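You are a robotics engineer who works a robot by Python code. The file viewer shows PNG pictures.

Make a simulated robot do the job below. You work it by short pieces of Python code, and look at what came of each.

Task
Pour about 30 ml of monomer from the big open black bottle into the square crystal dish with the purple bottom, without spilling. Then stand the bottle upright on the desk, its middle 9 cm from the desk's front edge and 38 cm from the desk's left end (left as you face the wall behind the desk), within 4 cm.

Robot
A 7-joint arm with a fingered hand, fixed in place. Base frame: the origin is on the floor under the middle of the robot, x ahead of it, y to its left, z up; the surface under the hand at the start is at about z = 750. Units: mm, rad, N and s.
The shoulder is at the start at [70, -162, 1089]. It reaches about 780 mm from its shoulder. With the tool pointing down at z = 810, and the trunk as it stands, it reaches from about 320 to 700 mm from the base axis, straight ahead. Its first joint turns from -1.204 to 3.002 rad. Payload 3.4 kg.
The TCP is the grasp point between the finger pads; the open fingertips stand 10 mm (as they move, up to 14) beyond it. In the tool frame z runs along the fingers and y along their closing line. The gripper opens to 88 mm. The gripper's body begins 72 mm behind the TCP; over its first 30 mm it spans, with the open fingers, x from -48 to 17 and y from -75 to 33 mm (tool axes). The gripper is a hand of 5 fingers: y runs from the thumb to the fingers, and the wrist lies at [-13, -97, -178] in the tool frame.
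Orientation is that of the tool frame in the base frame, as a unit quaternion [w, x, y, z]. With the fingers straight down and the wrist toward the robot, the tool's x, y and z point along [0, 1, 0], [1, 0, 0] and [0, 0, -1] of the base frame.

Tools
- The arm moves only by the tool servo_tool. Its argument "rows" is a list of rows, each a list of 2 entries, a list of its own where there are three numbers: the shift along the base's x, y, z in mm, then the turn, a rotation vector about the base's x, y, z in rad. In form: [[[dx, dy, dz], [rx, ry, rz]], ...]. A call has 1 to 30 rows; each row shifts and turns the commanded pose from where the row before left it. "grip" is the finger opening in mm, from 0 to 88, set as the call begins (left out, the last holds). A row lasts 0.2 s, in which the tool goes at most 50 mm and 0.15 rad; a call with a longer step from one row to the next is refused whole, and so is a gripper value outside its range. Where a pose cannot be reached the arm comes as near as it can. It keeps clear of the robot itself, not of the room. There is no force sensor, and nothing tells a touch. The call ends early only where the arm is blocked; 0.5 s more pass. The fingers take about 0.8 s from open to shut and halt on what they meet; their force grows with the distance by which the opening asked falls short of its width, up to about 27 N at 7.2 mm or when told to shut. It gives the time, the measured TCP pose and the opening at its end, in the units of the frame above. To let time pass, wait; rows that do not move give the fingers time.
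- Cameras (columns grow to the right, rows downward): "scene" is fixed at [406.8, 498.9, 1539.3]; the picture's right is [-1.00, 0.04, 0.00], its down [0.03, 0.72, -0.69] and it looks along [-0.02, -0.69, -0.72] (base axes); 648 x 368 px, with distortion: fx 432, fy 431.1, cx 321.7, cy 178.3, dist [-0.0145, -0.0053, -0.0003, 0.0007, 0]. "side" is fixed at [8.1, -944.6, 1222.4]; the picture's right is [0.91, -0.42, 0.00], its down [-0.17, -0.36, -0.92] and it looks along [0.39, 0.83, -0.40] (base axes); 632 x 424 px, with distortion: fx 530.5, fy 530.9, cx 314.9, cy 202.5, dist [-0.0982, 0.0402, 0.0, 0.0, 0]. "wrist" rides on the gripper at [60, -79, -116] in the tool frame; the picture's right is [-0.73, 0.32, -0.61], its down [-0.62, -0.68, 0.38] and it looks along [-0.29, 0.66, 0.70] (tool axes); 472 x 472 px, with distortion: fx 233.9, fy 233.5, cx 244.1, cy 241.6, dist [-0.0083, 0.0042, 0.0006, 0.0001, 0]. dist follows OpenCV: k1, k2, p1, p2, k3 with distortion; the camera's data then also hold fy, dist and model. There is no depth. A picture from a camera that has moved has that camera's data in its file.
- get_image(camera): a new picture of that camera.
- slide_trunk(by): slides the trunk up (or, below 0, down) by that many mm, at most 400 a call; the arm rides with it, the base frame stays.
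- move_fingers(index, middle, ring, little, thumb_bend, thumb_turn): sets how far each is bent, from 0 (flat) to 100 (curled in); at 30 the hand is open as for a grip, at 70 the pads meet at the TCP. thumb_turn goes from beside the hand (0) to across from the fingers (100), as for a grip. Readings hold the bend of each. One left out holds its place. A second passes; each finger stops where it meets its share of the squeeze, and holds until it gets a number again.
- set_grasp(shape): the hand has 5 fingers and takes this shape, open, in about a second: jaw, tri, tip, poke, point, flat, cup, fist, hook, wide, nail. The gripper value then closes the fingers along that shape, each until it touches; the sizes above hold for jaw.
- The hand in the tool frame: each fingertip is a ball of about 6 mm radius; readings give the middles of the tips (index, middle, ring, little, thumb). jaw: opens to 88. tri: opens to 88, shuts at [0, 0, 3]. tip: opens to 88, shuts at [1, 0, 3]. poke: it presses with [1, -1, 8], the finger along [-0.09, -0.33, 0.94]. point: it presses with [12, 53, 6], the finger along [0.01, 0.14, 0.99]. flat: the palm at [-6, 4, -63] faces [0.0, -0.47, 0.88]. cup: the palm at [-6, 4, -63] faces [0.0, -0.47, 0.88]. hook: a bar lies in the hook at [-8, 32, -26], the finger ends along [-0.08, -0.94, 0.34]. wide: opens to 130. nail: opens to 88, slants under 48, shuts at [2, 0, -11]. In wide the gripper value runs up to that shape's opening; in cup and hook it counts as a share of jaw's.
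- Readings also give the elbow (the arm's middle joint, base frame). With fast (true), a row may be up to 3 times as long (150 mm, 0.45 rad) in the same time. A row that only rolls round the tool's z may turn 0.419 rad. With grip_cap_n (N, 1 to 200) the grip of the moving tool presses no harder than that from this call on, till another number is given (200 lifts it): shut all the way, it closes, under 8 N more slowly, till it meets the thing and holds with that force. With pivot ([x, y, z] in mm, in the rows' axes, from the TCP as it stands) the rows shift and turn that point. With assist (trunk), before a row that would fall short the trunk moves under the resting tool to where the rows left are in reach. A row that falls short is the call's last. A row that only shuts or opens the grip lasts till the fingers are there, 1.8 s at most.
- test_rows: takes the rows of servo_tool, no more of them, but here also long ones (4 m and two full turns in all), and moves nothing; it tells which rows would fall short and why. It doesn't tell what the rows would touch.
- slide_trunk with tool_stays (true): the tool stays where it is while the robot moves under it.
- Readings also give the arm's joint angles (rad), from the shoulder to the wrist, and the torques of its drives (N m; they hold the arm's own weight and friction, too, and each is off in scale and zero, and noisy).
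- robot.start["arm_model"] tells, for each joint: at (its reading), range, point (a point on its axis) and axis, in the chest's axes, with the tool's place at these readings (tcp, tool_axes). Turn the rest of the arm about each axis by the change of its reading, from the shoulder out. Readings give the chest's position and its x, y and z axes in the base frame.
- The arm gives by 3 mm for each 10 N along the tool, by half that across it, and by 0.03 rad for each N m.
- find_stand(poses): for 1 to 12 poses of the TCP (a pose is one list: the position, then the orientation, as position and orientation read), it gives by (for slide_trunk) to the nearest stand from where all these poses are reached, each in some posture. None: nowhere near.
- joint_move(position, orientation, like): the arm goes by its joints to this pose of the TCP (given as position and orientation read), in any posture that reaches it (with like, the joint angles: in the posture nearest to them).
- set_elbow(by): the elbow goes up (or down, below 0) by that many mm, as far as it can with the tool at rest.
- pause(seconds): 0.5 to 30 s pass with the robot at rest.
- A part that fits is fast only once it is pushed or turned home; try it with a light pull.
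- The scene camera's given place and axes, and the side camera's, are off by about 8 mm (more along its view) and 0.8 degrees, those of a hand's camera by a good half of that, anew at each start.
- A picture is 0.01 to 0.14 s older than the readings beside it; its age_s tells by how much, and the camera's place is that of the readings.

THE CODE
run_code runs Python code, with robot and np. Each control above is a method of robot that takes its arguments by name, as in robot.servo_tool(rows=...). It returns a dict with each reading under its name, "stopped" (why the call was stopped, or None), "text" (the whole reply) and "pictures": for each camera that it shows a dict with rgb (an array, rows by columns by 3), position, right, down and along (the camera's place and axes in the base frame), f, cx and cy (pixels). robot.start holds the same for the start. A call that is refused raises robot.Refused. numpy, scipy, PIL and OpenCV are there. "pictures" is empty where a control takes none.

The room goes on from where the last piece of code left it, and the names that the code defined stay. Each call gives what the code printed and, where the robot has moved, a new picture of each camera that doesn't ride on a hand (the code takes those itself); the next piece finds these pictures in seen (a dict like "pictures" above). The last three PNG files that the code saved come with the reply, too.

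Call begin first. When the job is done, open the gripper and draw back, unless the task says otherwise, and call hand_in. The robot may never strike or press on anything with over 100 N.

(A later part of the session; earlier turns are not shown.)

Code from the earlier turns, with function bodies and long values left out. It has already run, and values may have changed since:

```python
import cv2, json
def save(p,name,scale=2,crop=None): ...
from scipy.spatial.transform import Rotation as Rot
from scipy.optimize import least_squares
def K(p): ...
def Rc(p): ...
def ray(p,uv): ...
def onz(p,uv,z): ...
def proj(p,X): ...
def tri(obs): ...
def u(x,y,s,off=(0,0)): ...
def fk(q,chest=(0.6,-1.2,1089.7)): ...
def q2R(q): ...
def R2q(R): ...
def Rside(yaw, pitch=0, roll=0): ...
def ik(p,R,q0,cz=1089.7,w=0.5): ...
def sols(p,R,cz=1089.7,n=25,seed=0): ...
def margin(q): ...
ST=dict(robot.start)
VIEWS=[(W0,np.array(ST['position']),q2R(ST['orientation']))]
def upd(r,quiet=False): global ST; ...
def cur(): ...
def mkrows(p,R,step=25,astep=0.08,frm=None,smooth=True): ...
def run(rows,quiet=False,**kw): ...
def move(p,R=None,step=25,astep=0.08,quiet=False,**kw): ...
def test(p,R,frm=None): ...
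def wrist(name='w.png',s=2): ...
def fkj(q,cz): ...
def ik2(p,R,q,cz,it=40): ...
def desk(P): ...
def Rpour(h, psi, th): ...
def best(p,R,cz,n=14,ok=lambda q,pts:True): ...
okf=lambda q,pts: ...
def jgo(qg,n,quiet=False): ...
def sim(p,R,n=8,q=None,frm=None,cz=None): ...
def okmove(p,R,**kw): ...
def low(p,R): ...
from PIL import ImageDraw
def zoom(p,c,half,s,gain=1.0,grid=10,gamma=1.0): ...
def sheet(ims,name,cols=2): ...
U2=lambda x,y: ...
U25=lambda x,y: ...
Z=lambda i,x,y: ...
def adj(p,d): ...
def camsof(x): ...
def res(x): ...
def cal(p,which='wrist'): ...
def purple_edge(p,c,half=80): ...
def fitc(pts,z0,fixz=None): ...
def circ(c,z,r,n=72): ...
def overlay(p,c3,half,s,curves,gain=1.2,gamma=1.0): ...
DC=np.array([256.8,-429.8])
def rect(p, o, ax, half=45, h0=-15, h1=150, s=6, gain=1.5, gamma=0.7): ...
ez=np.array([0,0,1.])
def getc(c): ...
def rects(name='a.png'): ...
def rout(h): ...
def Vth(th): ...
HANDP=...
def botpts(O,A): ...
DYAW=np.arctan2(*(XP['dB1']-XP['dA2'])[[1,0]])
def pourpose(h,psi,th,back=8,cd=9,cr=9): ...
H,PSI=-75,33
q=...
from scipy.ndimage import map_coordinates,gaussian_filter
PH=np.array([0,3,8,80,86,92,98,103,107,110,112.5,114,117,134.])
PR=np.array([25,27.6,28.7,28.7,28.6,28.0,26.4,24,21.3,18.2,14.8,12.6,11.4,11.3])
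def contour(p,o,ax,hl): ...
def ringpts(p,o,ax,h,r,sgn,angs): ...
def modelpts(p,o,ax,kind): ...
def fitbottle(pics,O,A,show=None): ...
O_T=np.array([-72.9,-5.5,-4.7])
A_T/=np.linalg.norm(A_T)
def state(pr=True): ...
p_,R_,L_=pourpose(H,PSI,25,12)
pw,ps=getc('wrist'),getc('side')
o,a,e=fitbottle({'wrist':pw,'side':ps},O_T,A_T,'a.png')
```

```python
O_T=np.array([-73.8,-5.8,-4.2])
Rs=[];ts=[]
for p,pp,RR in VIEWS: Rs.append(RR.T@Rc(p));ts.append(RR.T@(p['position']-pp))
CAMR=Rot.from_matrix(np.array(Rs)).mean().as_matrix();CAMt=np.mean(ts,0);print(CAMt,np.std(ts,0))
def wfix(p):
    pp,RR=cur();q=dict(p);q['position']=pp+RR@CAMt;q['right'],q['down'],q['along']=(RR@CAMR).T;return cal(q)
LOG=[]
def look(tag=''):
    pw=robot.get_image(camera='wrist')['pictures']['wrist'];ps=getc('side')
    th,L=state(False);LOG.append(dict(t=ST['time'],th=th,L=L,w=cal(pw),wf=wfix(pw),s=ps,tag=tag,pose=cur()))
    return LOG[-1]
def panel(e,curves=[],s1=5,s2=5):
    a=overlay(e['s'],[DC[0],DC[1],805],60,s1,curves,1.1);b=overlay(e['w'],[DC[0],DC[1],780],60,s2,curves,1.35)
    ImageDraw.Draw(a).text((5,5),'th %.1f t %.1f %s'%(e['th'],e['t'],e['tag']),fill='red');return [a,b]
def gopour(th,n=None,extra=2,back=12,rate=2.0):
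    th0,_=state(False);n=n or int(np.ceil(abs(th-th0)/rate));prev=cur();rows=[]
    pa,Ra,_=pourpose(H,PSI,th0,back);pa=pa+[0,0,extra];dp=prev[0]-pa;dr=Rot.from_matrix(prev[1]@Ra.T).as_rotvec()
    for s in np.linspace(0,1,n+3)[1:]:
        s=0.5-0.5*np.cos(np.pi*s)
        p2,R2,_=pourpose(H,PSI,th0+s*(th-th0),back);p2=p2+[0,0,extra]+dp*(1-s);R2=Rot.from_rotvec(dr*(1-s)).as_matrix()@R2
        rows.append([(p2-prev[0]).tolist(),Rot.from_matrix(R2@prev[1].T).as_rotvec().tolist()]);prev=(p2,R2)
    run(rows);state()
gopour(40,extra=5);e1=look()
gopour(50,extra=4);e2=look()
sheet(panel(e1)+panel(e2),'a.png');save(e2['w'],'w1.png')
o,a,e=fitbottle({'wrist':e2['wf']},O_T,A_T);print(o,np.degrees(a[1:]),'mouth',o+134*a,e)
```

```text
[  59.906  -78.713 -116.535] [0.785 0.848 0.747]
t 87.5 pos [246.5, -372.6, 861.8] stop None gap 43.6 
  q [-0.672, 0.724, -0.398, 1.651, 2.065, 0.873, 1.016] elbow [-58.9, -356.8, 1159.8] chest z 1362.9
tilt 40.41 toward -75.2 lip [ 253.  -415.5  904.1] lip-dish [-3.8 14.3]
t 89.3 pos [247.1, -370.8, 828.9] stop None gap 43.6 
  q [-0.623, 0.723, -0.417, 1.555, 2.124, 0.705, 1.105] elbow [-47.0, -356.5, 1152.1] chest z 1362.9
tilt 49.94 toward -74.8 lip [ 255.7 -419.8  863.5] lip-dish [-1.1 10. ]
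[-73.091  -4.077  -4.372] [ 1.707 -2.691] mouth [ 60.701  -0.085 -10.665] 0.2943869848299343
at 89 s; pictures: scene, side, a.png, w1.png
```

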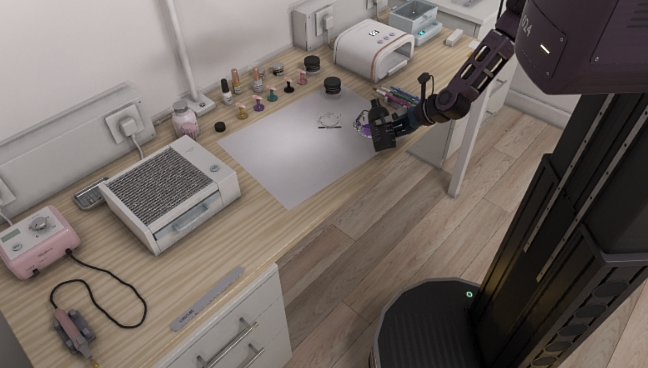

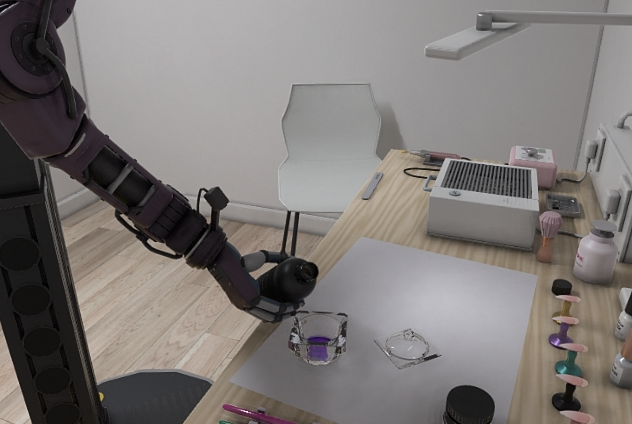

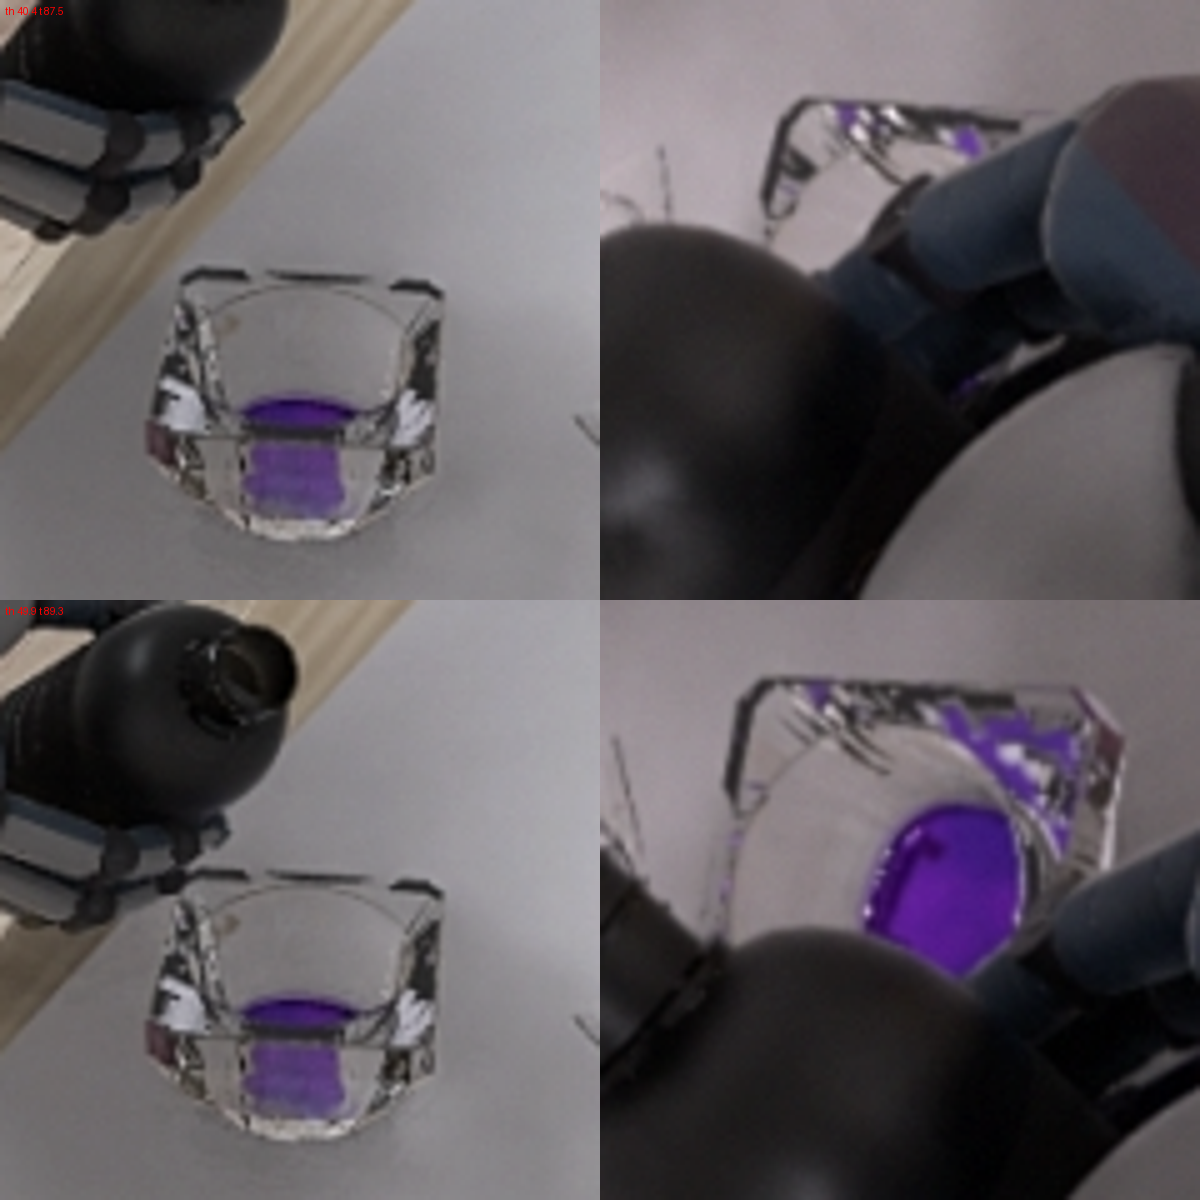

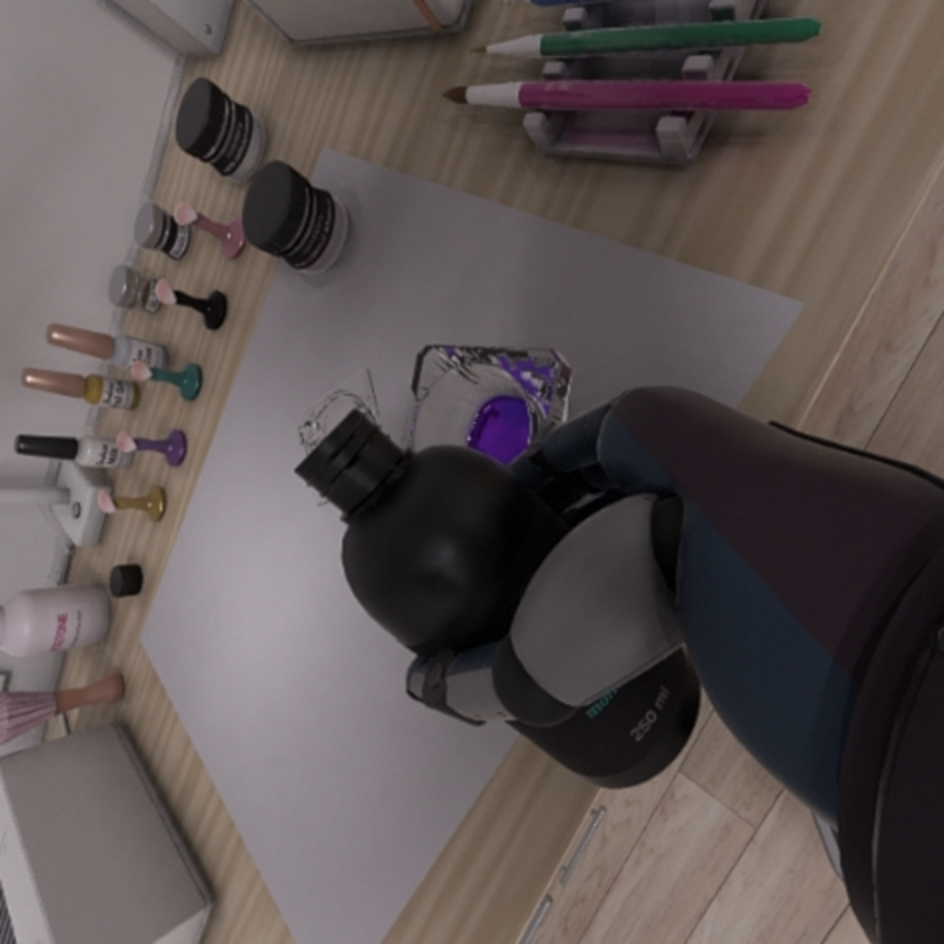

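```python
def mouthpic(e,half=20,s=15):
    pp,RR=e['pose'];return overlay(e['s'],pp+RR@(O_T+134*A_T),half,s,[],2.5,0.7)
gopour(55,extra=3,rate=1);upd(robot.pause(seconds=0.6),True);e3=look()
gopour(59,extra=3,rate=1);upd(robot.pause(seconds=0.6),True);e4=look()
sheet(panel(e3)+panel(e4),'a.png');sheet([mouthpic(e,16,15) for e in (e2,e3,e4)],'b.png',3)
```

```text
t 91.1 pos [243.9, -365.2, 825.9] stop None gap 43.6 
  q [-0.627, 0.761, -0.438, 1.573, 2.18, 0.658, 1.145] elbow [-43.9, -366.2, 1162.0] chest z 1363.4
tilt 54.80 toward -74.9 lip [ 253.1 -416.9  856.2] lip-dish [-3.7 12.9]
t 93.3 pos [244.7, -364.6, 828.8] stop None gap 43.6 
  q [-0.642, 0.798, -0.435, 1.606, 2.244, 0.616, 1.154] elbow [-42.8, -377.4, 1167.2] chest z 1363.4
tilt 58.69 toward -75.0 lip [ 254.3 -418.2  855.4] lip-dish [-2.5 11.6]
at 94 s; pictures: scene, side, a.png, b.png
```

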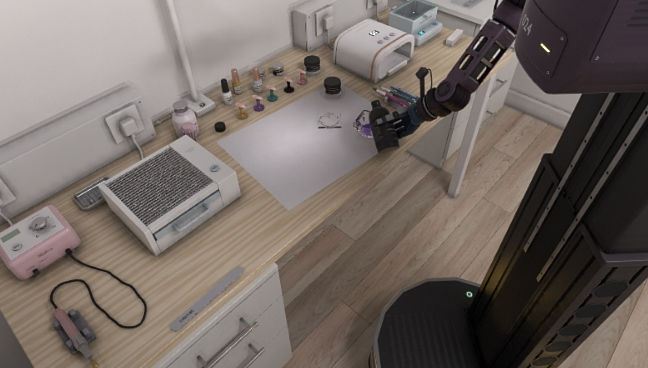

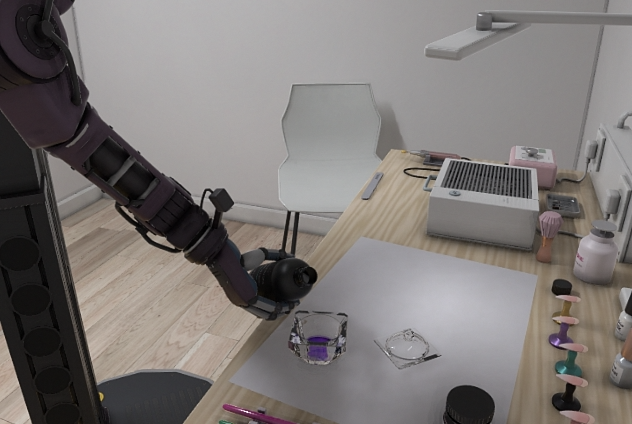

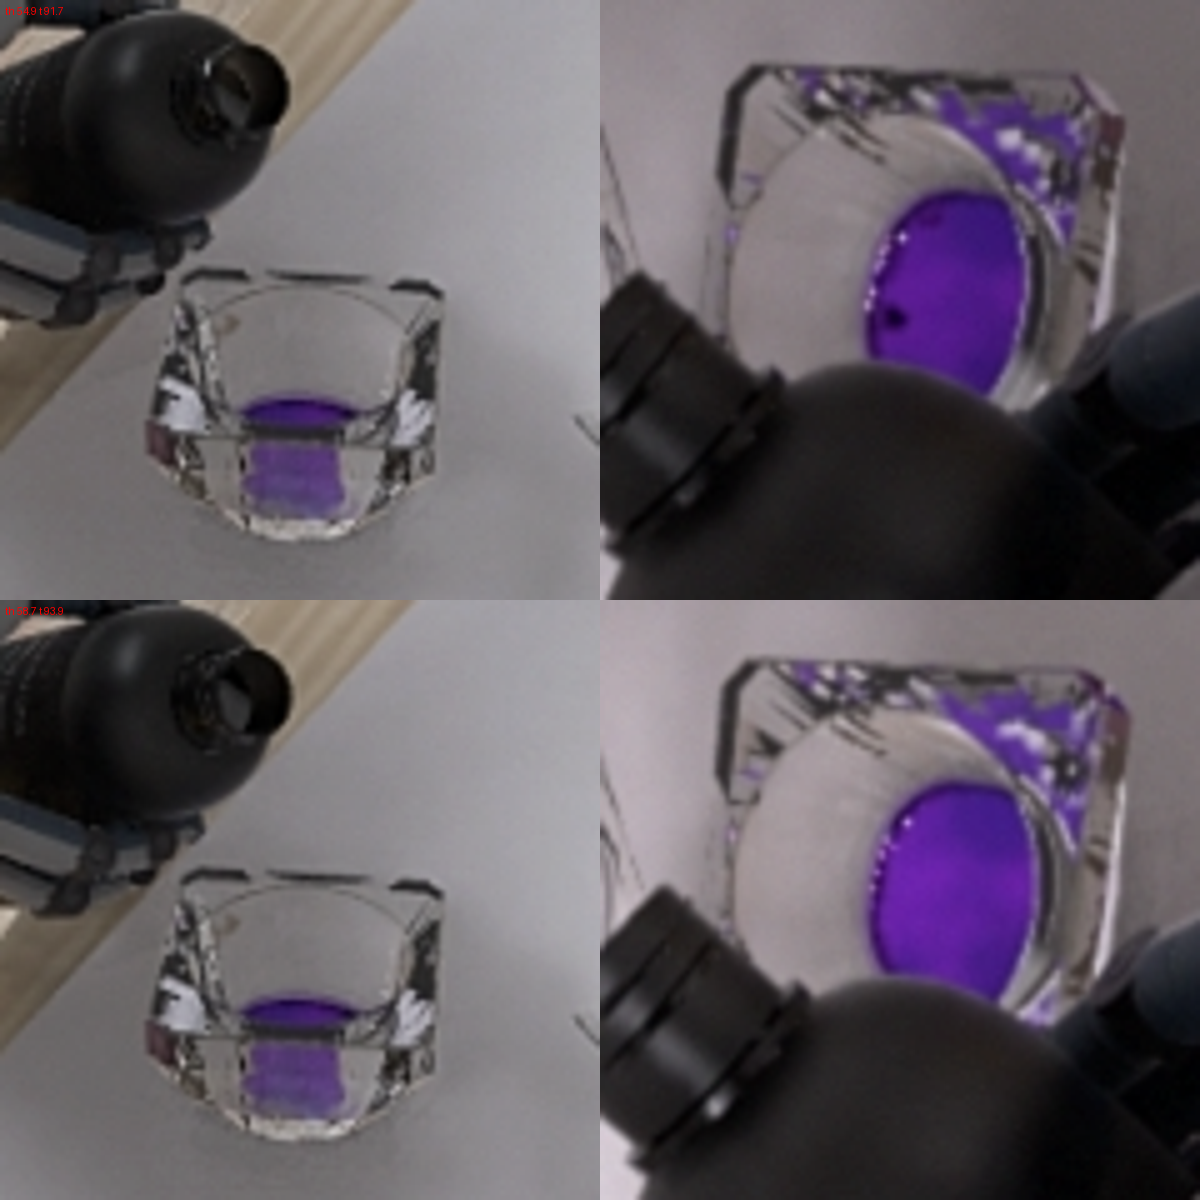

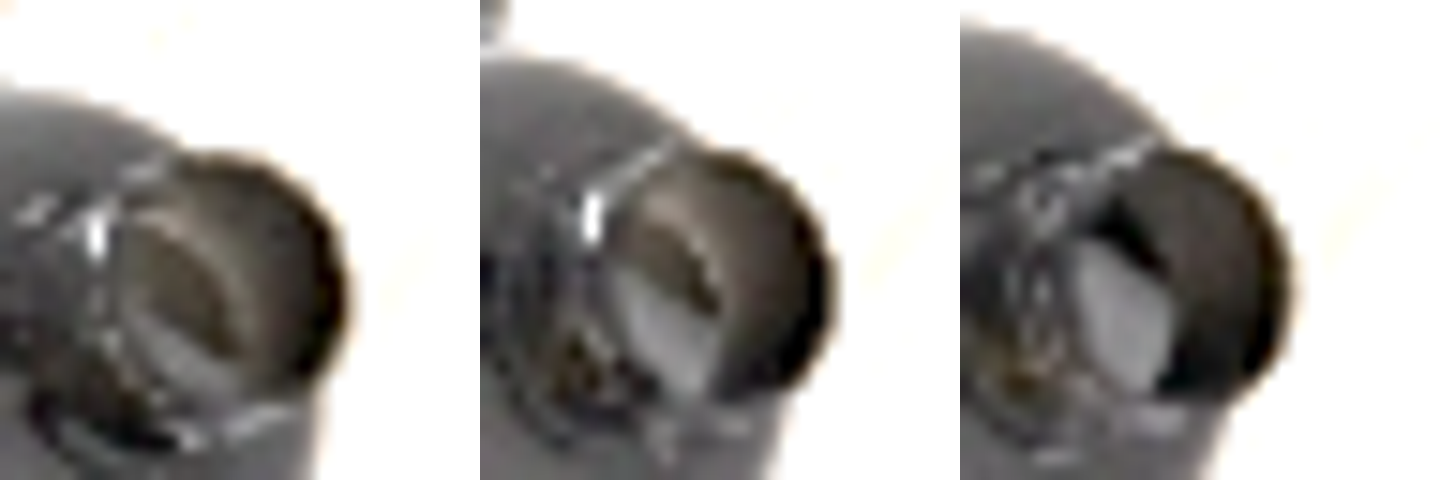

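```python
def pourpose(h,psi,th,back=8,cd=9,cr=7):
    Rb=Rpour(h,psi,th); R=Rb@Rot.align_vectors([[1,0,0]],[A_T])[0].as_matrix()
    hv=np.array([np.cos(np.radians(h)),np.sin(np.radians(h)),0]);A=R@A_T
    dn=-ez+A*A[2]; dn=dn/np.linalg.norm(dn) if th>0.1 else hv
    lip=R@(O_T+134*A_T)+10.5*dn
    P=np.r_[botpts(O_T,A_T),HANDP,(HANDP[:5]*.75+HANDP[5:10]*.25),(HANDP[:5]*.5+HANDP[5:10]*.5)]@R.T-lip
    L=np.r_[DC-back*hv[:2],0];Pw=P+L
    d=(Pw[:,:2]-DC)@np.array([[np.cos(DYAW),-np.sin(DYAW)],[np.sin(DYAW),np.cos(DYAW)]])
    out=np.clip(np.abs(d).max(1)-41,0,None)
    L[2]=max(np.max(750+cd-P[:,2]),np.max(789+cr-2*out-P[:,2]))
    return L-lip,R,L
print([(t,pourpose(H,PSI,t,13)[2][2].round(1)) for t in range(56,84,2)])
gopour(60.5,extra=0,back=13,rate=.4);upd(robot.pause(seconds=0.6),True);e5=look()
gopour(62,extra=0,back=13,rate=.5);upd(robot.pause(seconds=0.6),True);e6=look()
sheet(panel(e5)+panel(e6),'a.png');sheet([mouthpic(e,16,15) for e in (e4,e5,e6)],'b.png',3)
```

```text
[(56, np.float64(858.0)), (58, np.float64(855.7)), (60, np.float64(854.6)), (62, np.float64(853.3)), (64, np.float64(850.8)), (66, np.float64(846.7)), (68, np.float64(843.3)), (70, np.float64(842.2)), (72, np.float64(841.1)), (74, np.float64(839.9)), (76, np.float64(838.7)), (78, np.float64(837.5)), (80, np.float64(836.1)), (82, np.float64(833.1))]
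t 95.4 pos [242.9, -362.7, 829.2] stop None gap 43.6 
  q [-0.651, 0.819, -0.435, 1.621, 2.279, 0.593, 1.159] elbow [-43.2, -378.5, 1174.6] chest z 1363.4
tilt 60.98 toward -74.9 lip [ 252.8 -417.2  853.6] lip-dish [-4.  12.6]
t 97.2 pos [244.1, -363.5, 830.9] stop None gap 43.6 
  q [-0.651, 0.829, -0.435, 1.628, 2.3, 0.583, 1.161] elbow [-39.8, -382.7, 1176.3] chest z 1363.4
tilt 61.97 toward -74.9 lip [ 254.2 -418.4  854.4] lip-dish [-2.6 11.4]
at 98 s; pictures: scene, side, a.png, b.png
```

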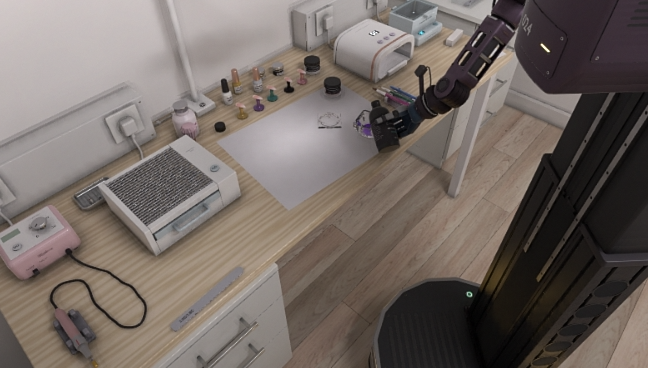

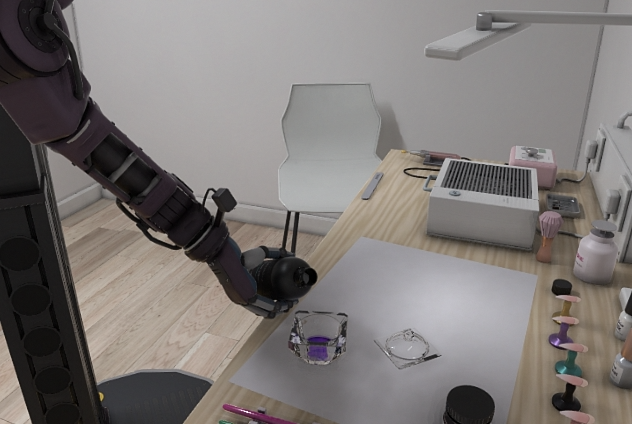

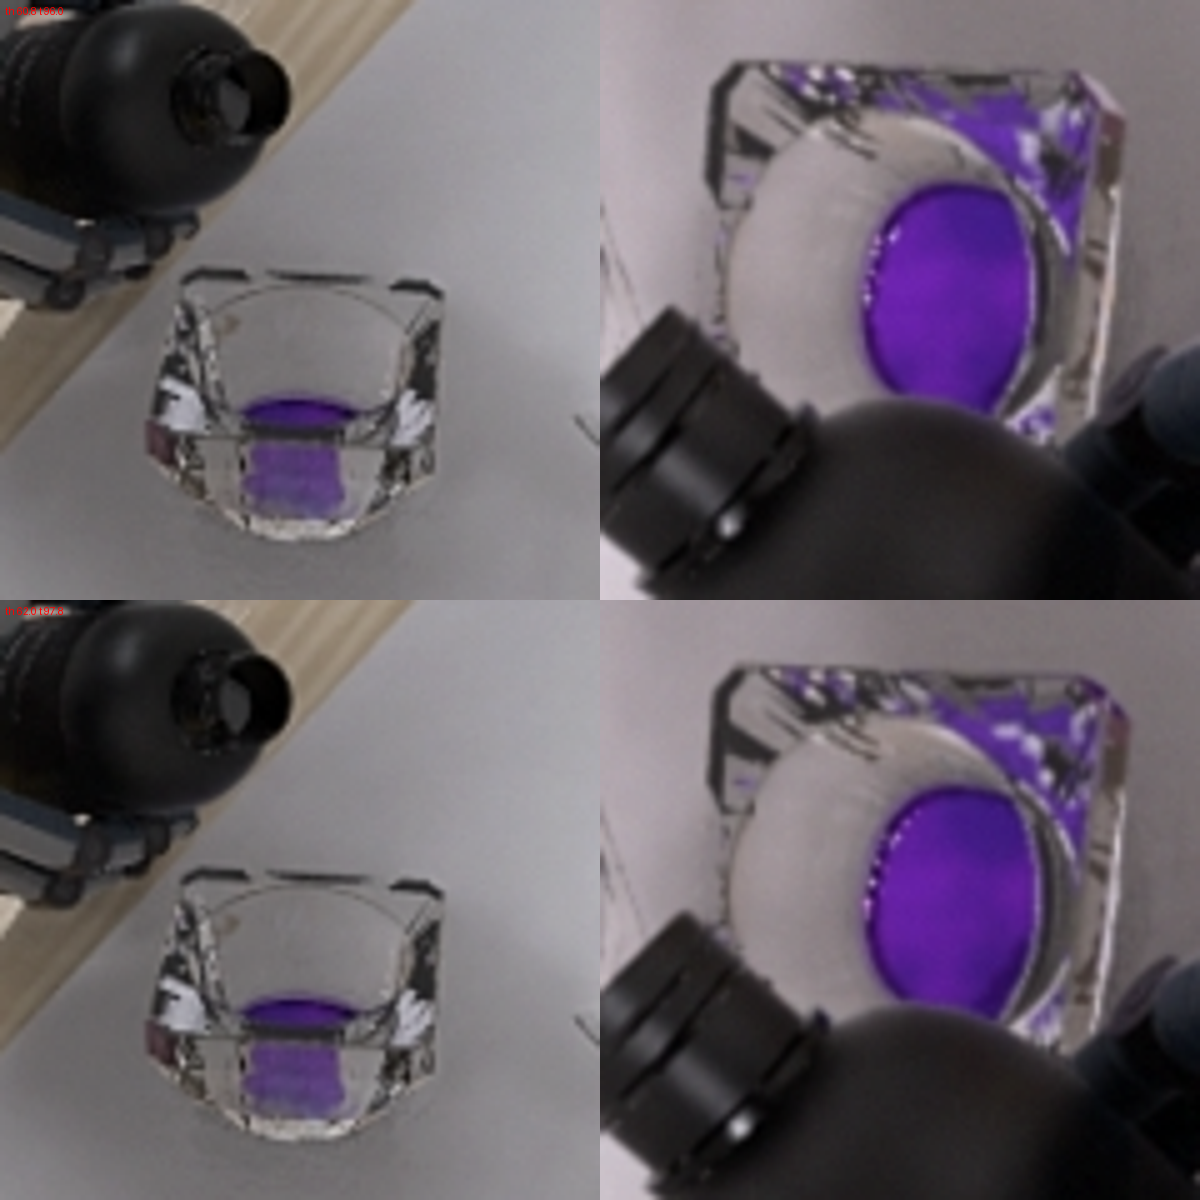

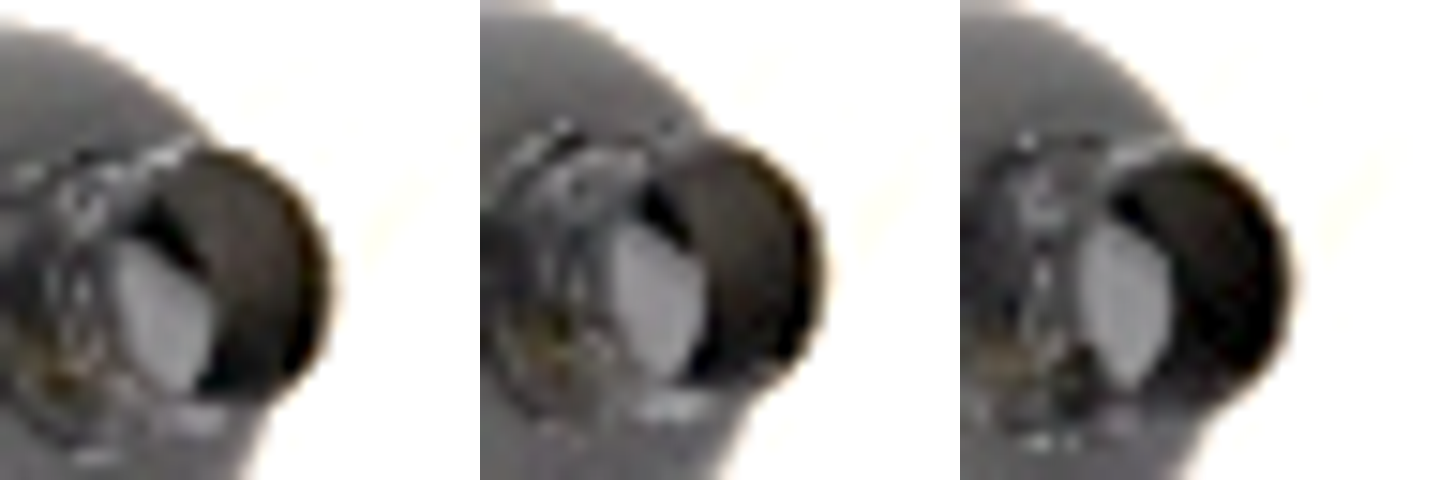

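```python
hs=np.arange(1.5,134,0.25)+.125;rin=np.interp(hs,PH,PR)-1.3;rin=np.maximum(rin,9.8)
def Vlev(th,lev):
    t=np.radians(th);d=np.clip((lev-hs*np.cos(t))/np.sin(t)/rin,-1,1)
    return float(np.sum(rin**2*(np.pi/2+np.arcsin(d)+d*np.sqrt(1-d*d)))*.25/1000)
def Vth(th): t=np.radians(th);return Vlev(th,134*np.cos(t)-9.8*np.sin(t))
from scipy.optimize import brentq
print({t:round(Vth(t),1) for t in range(64,94,2)})
def patch(e,V0,half=16,s=15):
    pp,RR=e['pose'];o=pp+RR@O_T;A=RR@A_T;lev=brentq(lambda l:Vlev(e['th'],l)-V0,-50,150)+o[2]
    m=o+134*A;g=np.mgrid[-70:20:.5,-60:60:.5].reshape(2,-1).T;P=np.c_[g[:,1]+m[0],-g[:,0]+m[1],np.full(len(g),lev)]
    ok=np.ones(len(P),bool);d=e['s']['position']-P;d/=np.linalg.norm(d,axis=1)[:,None]
    for t in np.arange(0,90,1.):
        Q=P+d*t-o;h=Q@A;r=np.linalg.norm(Q-h[:,None]*A,axis=1);ok&=(h>134)|(r<np.interp(h,hs,rin))
    ok&=((P-o)@A<134)
    im,off=zoom(e['s'],proj(e['s'],m)[0],half,s,2.5,gamma=.7)
    if ok.sum()>3:
        q=((proj(e['s'],P[ok])-off+.5)*s-.5).astype(np.float32);hull=cv2.convexHull(q)[:,0];ImageDraw.Draw(im).line([tuple(a) for a in np.r_[hull,hull[:1]]],fill='red')
    ImageDraw.Draw(im).text((5,5),'%d ml th %.1f'%(V0,e['th']),fill='red');return im
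sheet([patch(e,V0,12,14) for V0 in (130,160,190) for e in (e2,e3,e4,e6)],'a.png',4)
```

```text
{64: 227.1, 66: 222.3, 68: 216.5, 70: 209.5, 72: 200.9, 74: 190.0, 76: 176.7, 78: 161.8, 80: 146.1, 82: 130.0, 84: 113.8, 86: 97.6, 88: 81.7, 90: 66.4, 92: 51.8}
at 98 s; pictures: a.png
```

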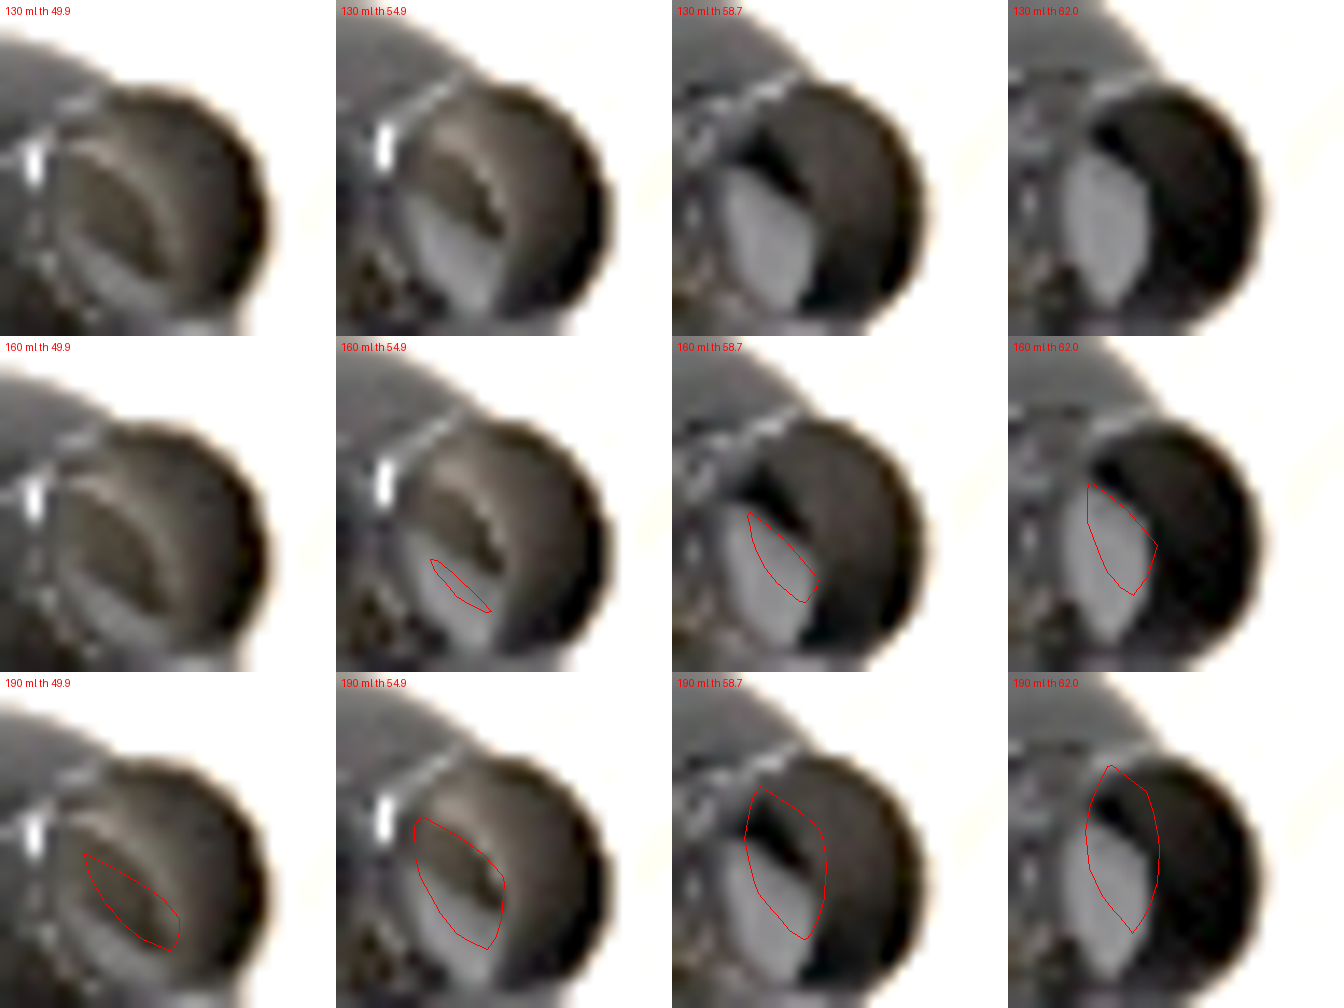

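```python
gopour(67,extra=2,back=13,rate=.8);upd(robot.pause(seconds=0.6),True);e7=look()
gopour(71,extra=2,back=13,rate=.6);upd(robot.pause(seconds=0.6),True);e8=look()
sheet(panel(e7)+panel(e8),'a.png');sheet([mouthpic(e,16,15) for e in (e6,e7,e8)],'b.png',3)
for e in (e2,e4,e6,e7,e8):
    keep=ST;ST=dict(ST,position=e['pose'][0],orientation=R2q(e['pose'][1]))
    o,a,er=fitbottle({'wrist':e['wf']},O_T,A_T);ST=keep;print(round(e['th'],1),o,np.degrees(a[1:]),'mouth',o+134*a,round(er,2))
print(ST['fingertips'])
```

```text
t 99.8 pos [240.6, -357.3, 827.3] stop None gap 43.5 
  q [-0.654, 0.859, -0.44, 1.634, 2.36, 0.515, 1.183] elbow [-37.3, -388.7, 1180.1] chest z 1363.4
tilt 66.88 toward -75.0 lip [ 251.1 -414.   846. ] lip-dish [-5.7 15.8]
t 102.6 pos [244.1, -361.2, 828.5] stop None gap 43.5 
  q [-0.654, 0.892, -0.433, 1.63, 2.4, 0.44, 1.222] elbow [-34.3, -396.1, 1186.6] chest z 1363.3
tilt 71.09 toward -75.0 lip [ 254.8 -419.1  842.9] lip-dish [-2.  10.7]
49.9 [-73.091  -4.077  -4.372] [ 1.707 -2.691] mouth [ 60.701  -0.085 -10.665] 0.29
58.7 [-73.05   -4.079  -4.325] [ 1.735 -2.766] mouth [ 60.732  -0.022 -10.794] 0.23
62.0 [-72.714  -4.614  -4.079] [ 2.05  -2.985] mouth [ 61.018   0.181 -11.06 ] 0.23
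66.9 [-72.543  -4.814  -4.549] [ 2.597 -2.588] mouth [ 61.182   1.26  -10.602] 0.32
71.0 [-72.484  -4.828  -4.543] [ 2.591 -2.683] mouth [ 61.231   1.231 -10.817] 0.24
[[4.4, 28.2, 3.2], [-10.2, 29.0, 3.6], [-23.9, 27.9, -0.4], [-35.8, 28.3, -9.9], [1.1, -31.1, 1.5]]
at 103 s; pictures: scene, side, a.png, b.png
```

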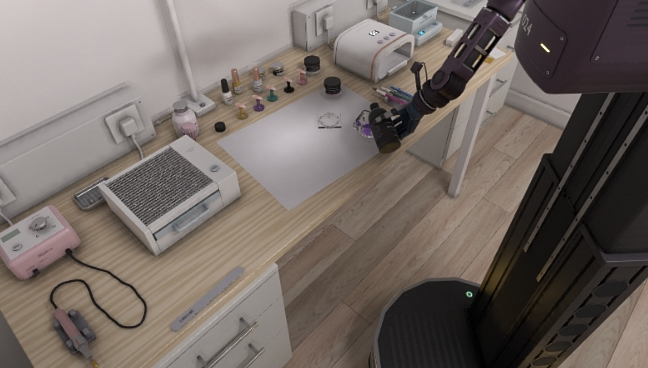

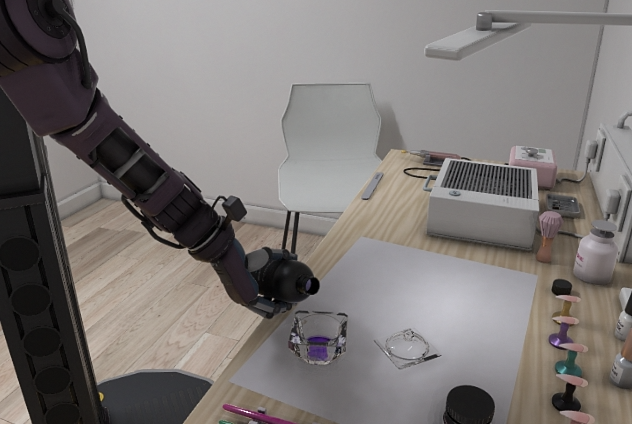

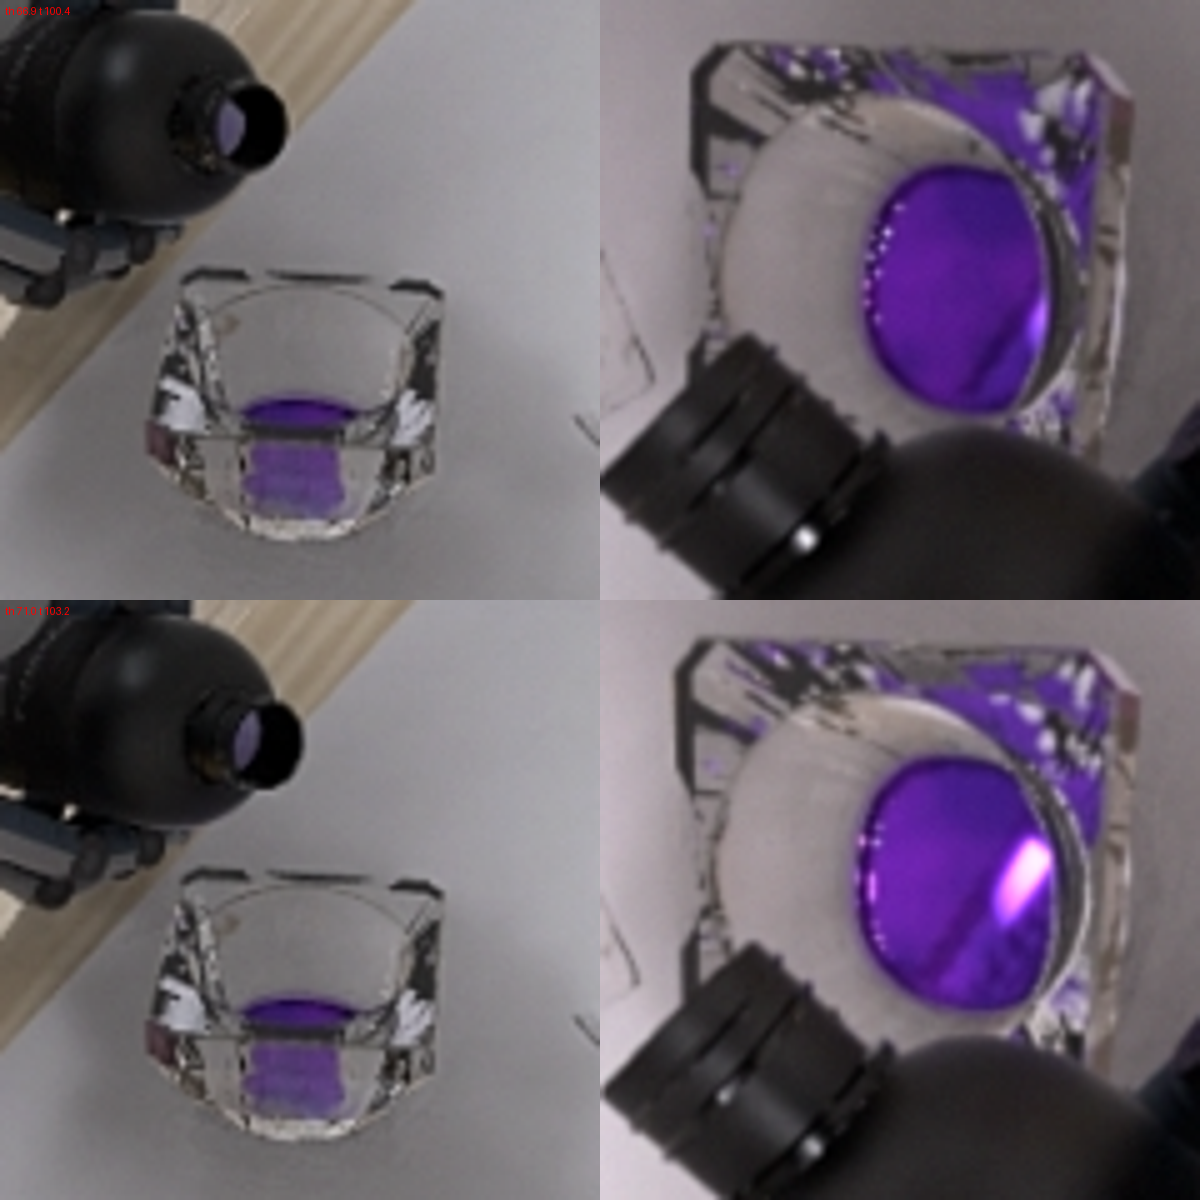

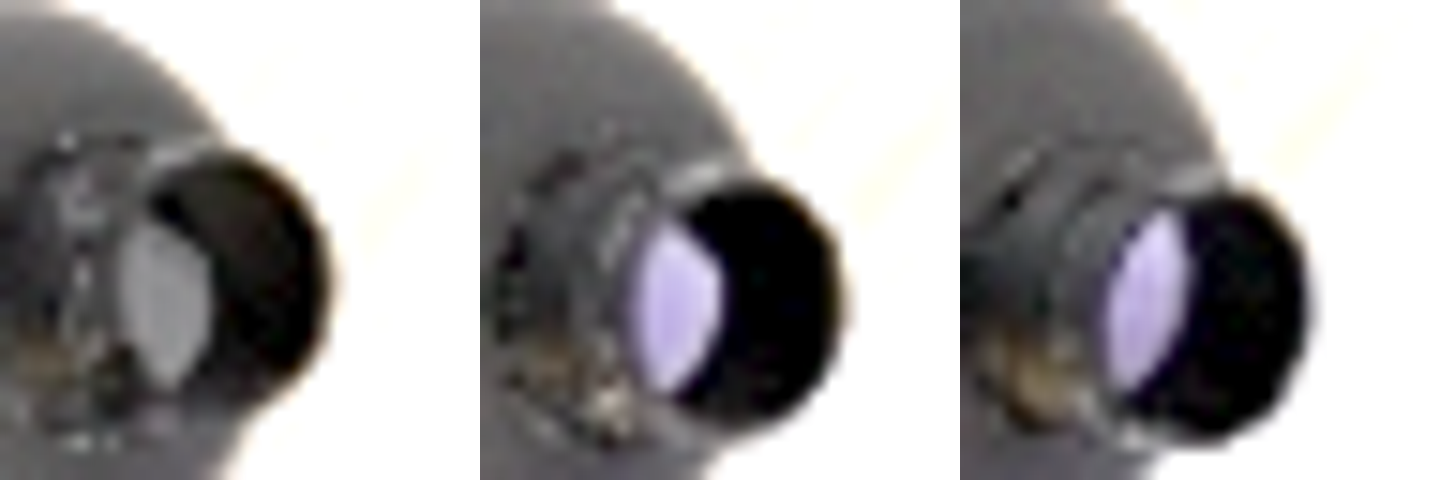

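```python
O_T=np.array([-72.7,-4.8,-4.5]);A_T=np.array([1,0.044,-0.044]);A_T/=np.linalg.norm(A_T)
state()
HV=np.array([np.cos(np.radians(H)),np.sin(np.radians(H)),0]);TAX=np.array([-HV[1],HV[0],0])
def tilt(d,n=3,shift=(0,0,0)):
    th,L=state(False);pp,RR=cur()
    rows=[[(np.array(shift,float)/n).tolist(),(TAX*np.radians(d)/n).tolist()]]*n
    upd(robot.servo_tool(rows=rows,pivot=(L-pp).tolist()),True);state()
E=[]
for k in range(2):
    tilt(1.2,shift=(0,0,-.7));upd(robot.pause(seconds=0.8),True);E.append(look())
sheet(sum([panel(e) for e in E],[]),'a.png');sheet([mouthpic(e,16,15) for e in [e8]+E],'b.png',3)
```

```text
tilt 71.08 toward -76.4 lip [ 251.6 -421.5  842.4] lip-dish [-5.2  8.3]
tilt 72.18 toward -76.5 lip [ 251.4 -421.9  841.1] lip-dish [-5.4  7.9]
tilt 73.53 toward -76.3 lip [ 250.9 -420.9  840.8] lip-dish [-5.9  8.9]
at 107 s; pictures: scene, side, a.png, b.png
```

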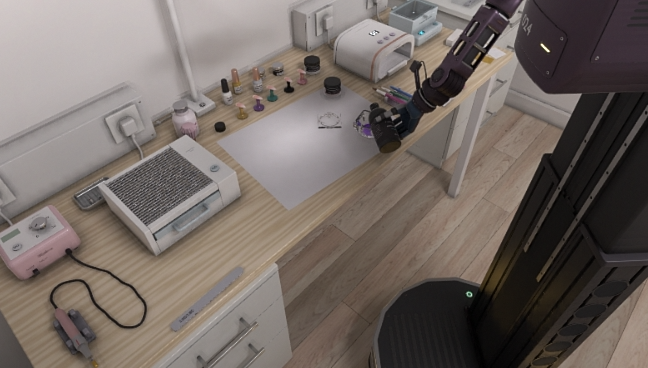

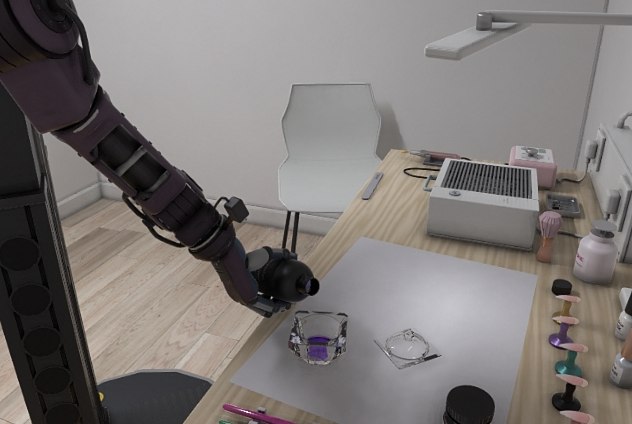

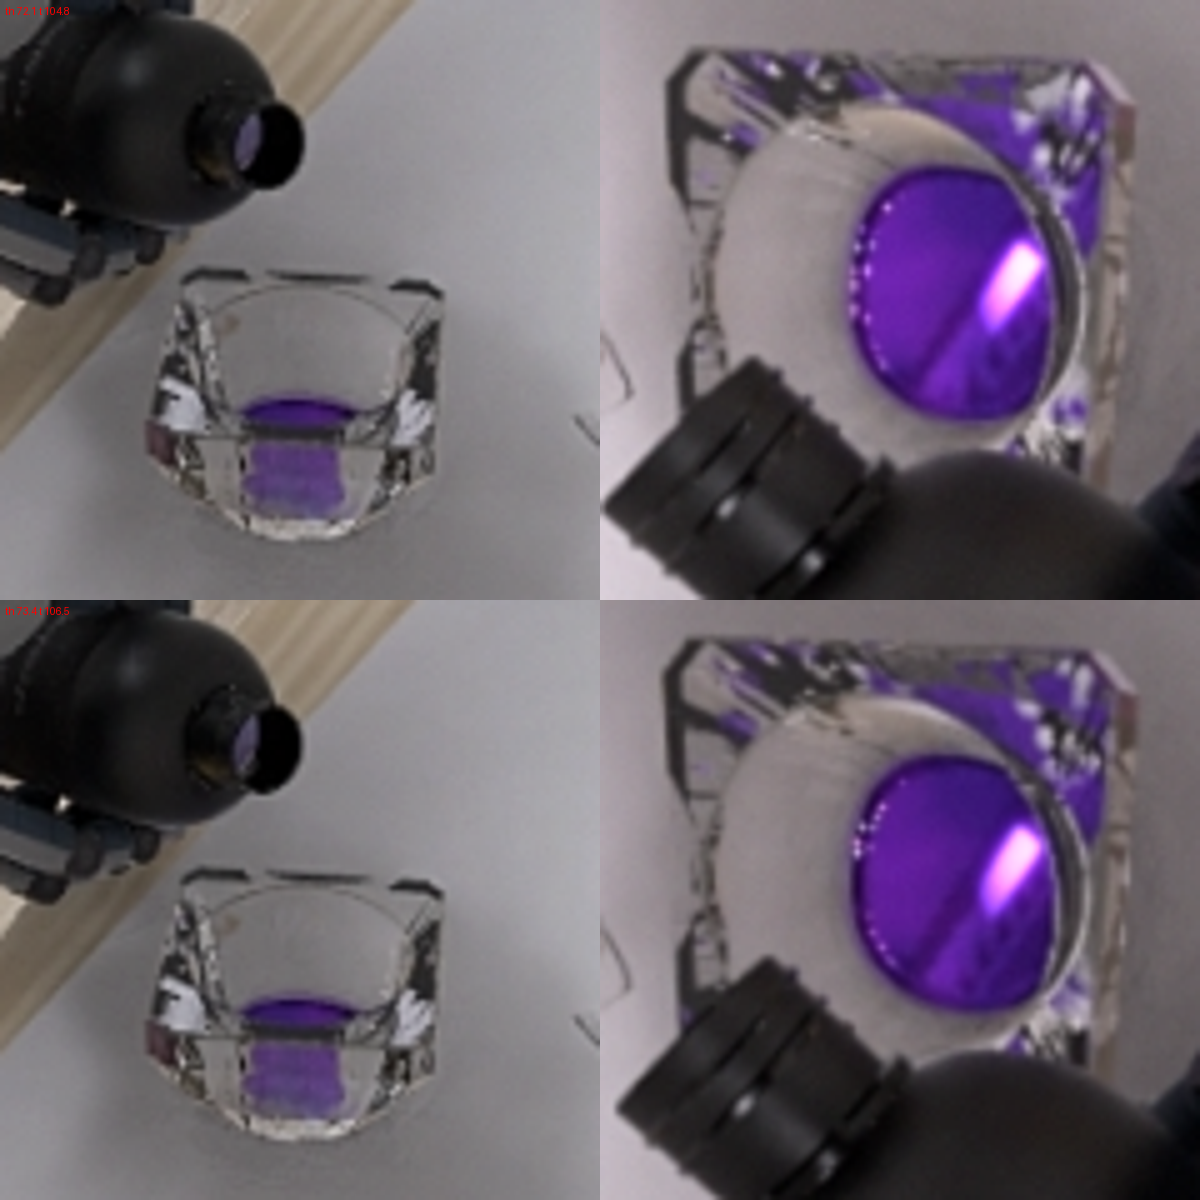

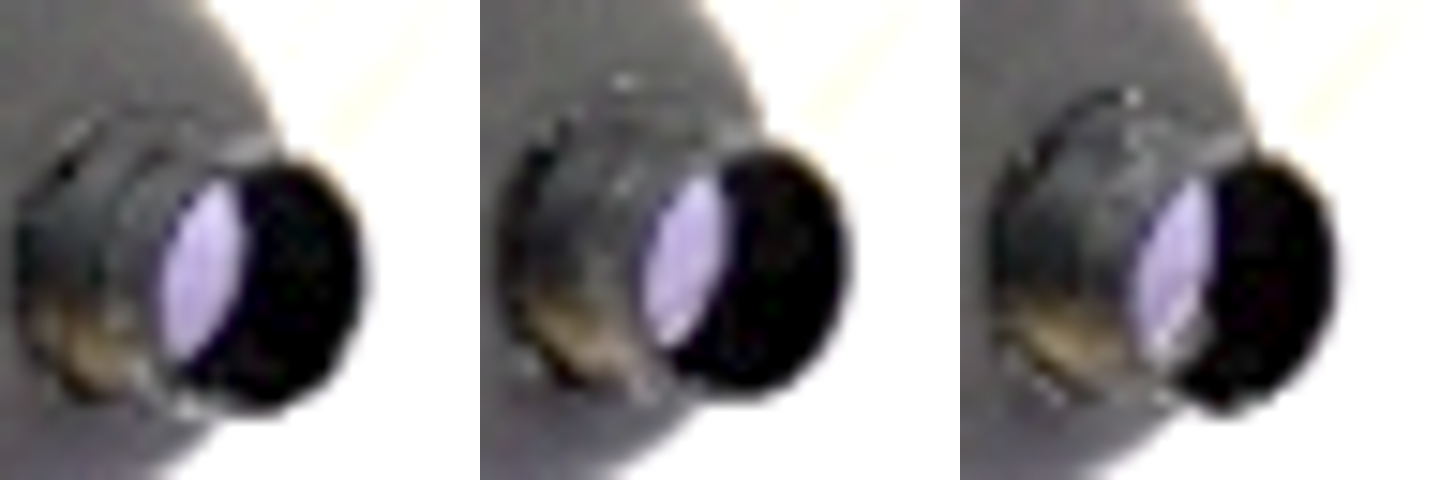

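```python
E2=[]
tilt(1.3,shift=(2.5,2,-.7));upd(robot.pause(seconds=0.8),True);E2.append(look())
tilt(1.0,shift=(0,0,-.7));upd(robot.pause(seconds=0.8),True);E2.append(look())
sheet(sum([panel(e) for e in E2],[]),'a.png');sheet([mouthpic(e,16,15) for e in E[-1:]+E2],'b.png',3)
```

```text
tilt 74.67 toward -76.5 lip [ 253.3 -419.6  839.2] lip-dish [-3.5 10.2]
tilt 75.75 toward -76.5 lip [ 255.1 -420.   840. ] lip-dish [-1.7  9.8]
at 110 s; pictures: scene, side, a.png, b.png
```

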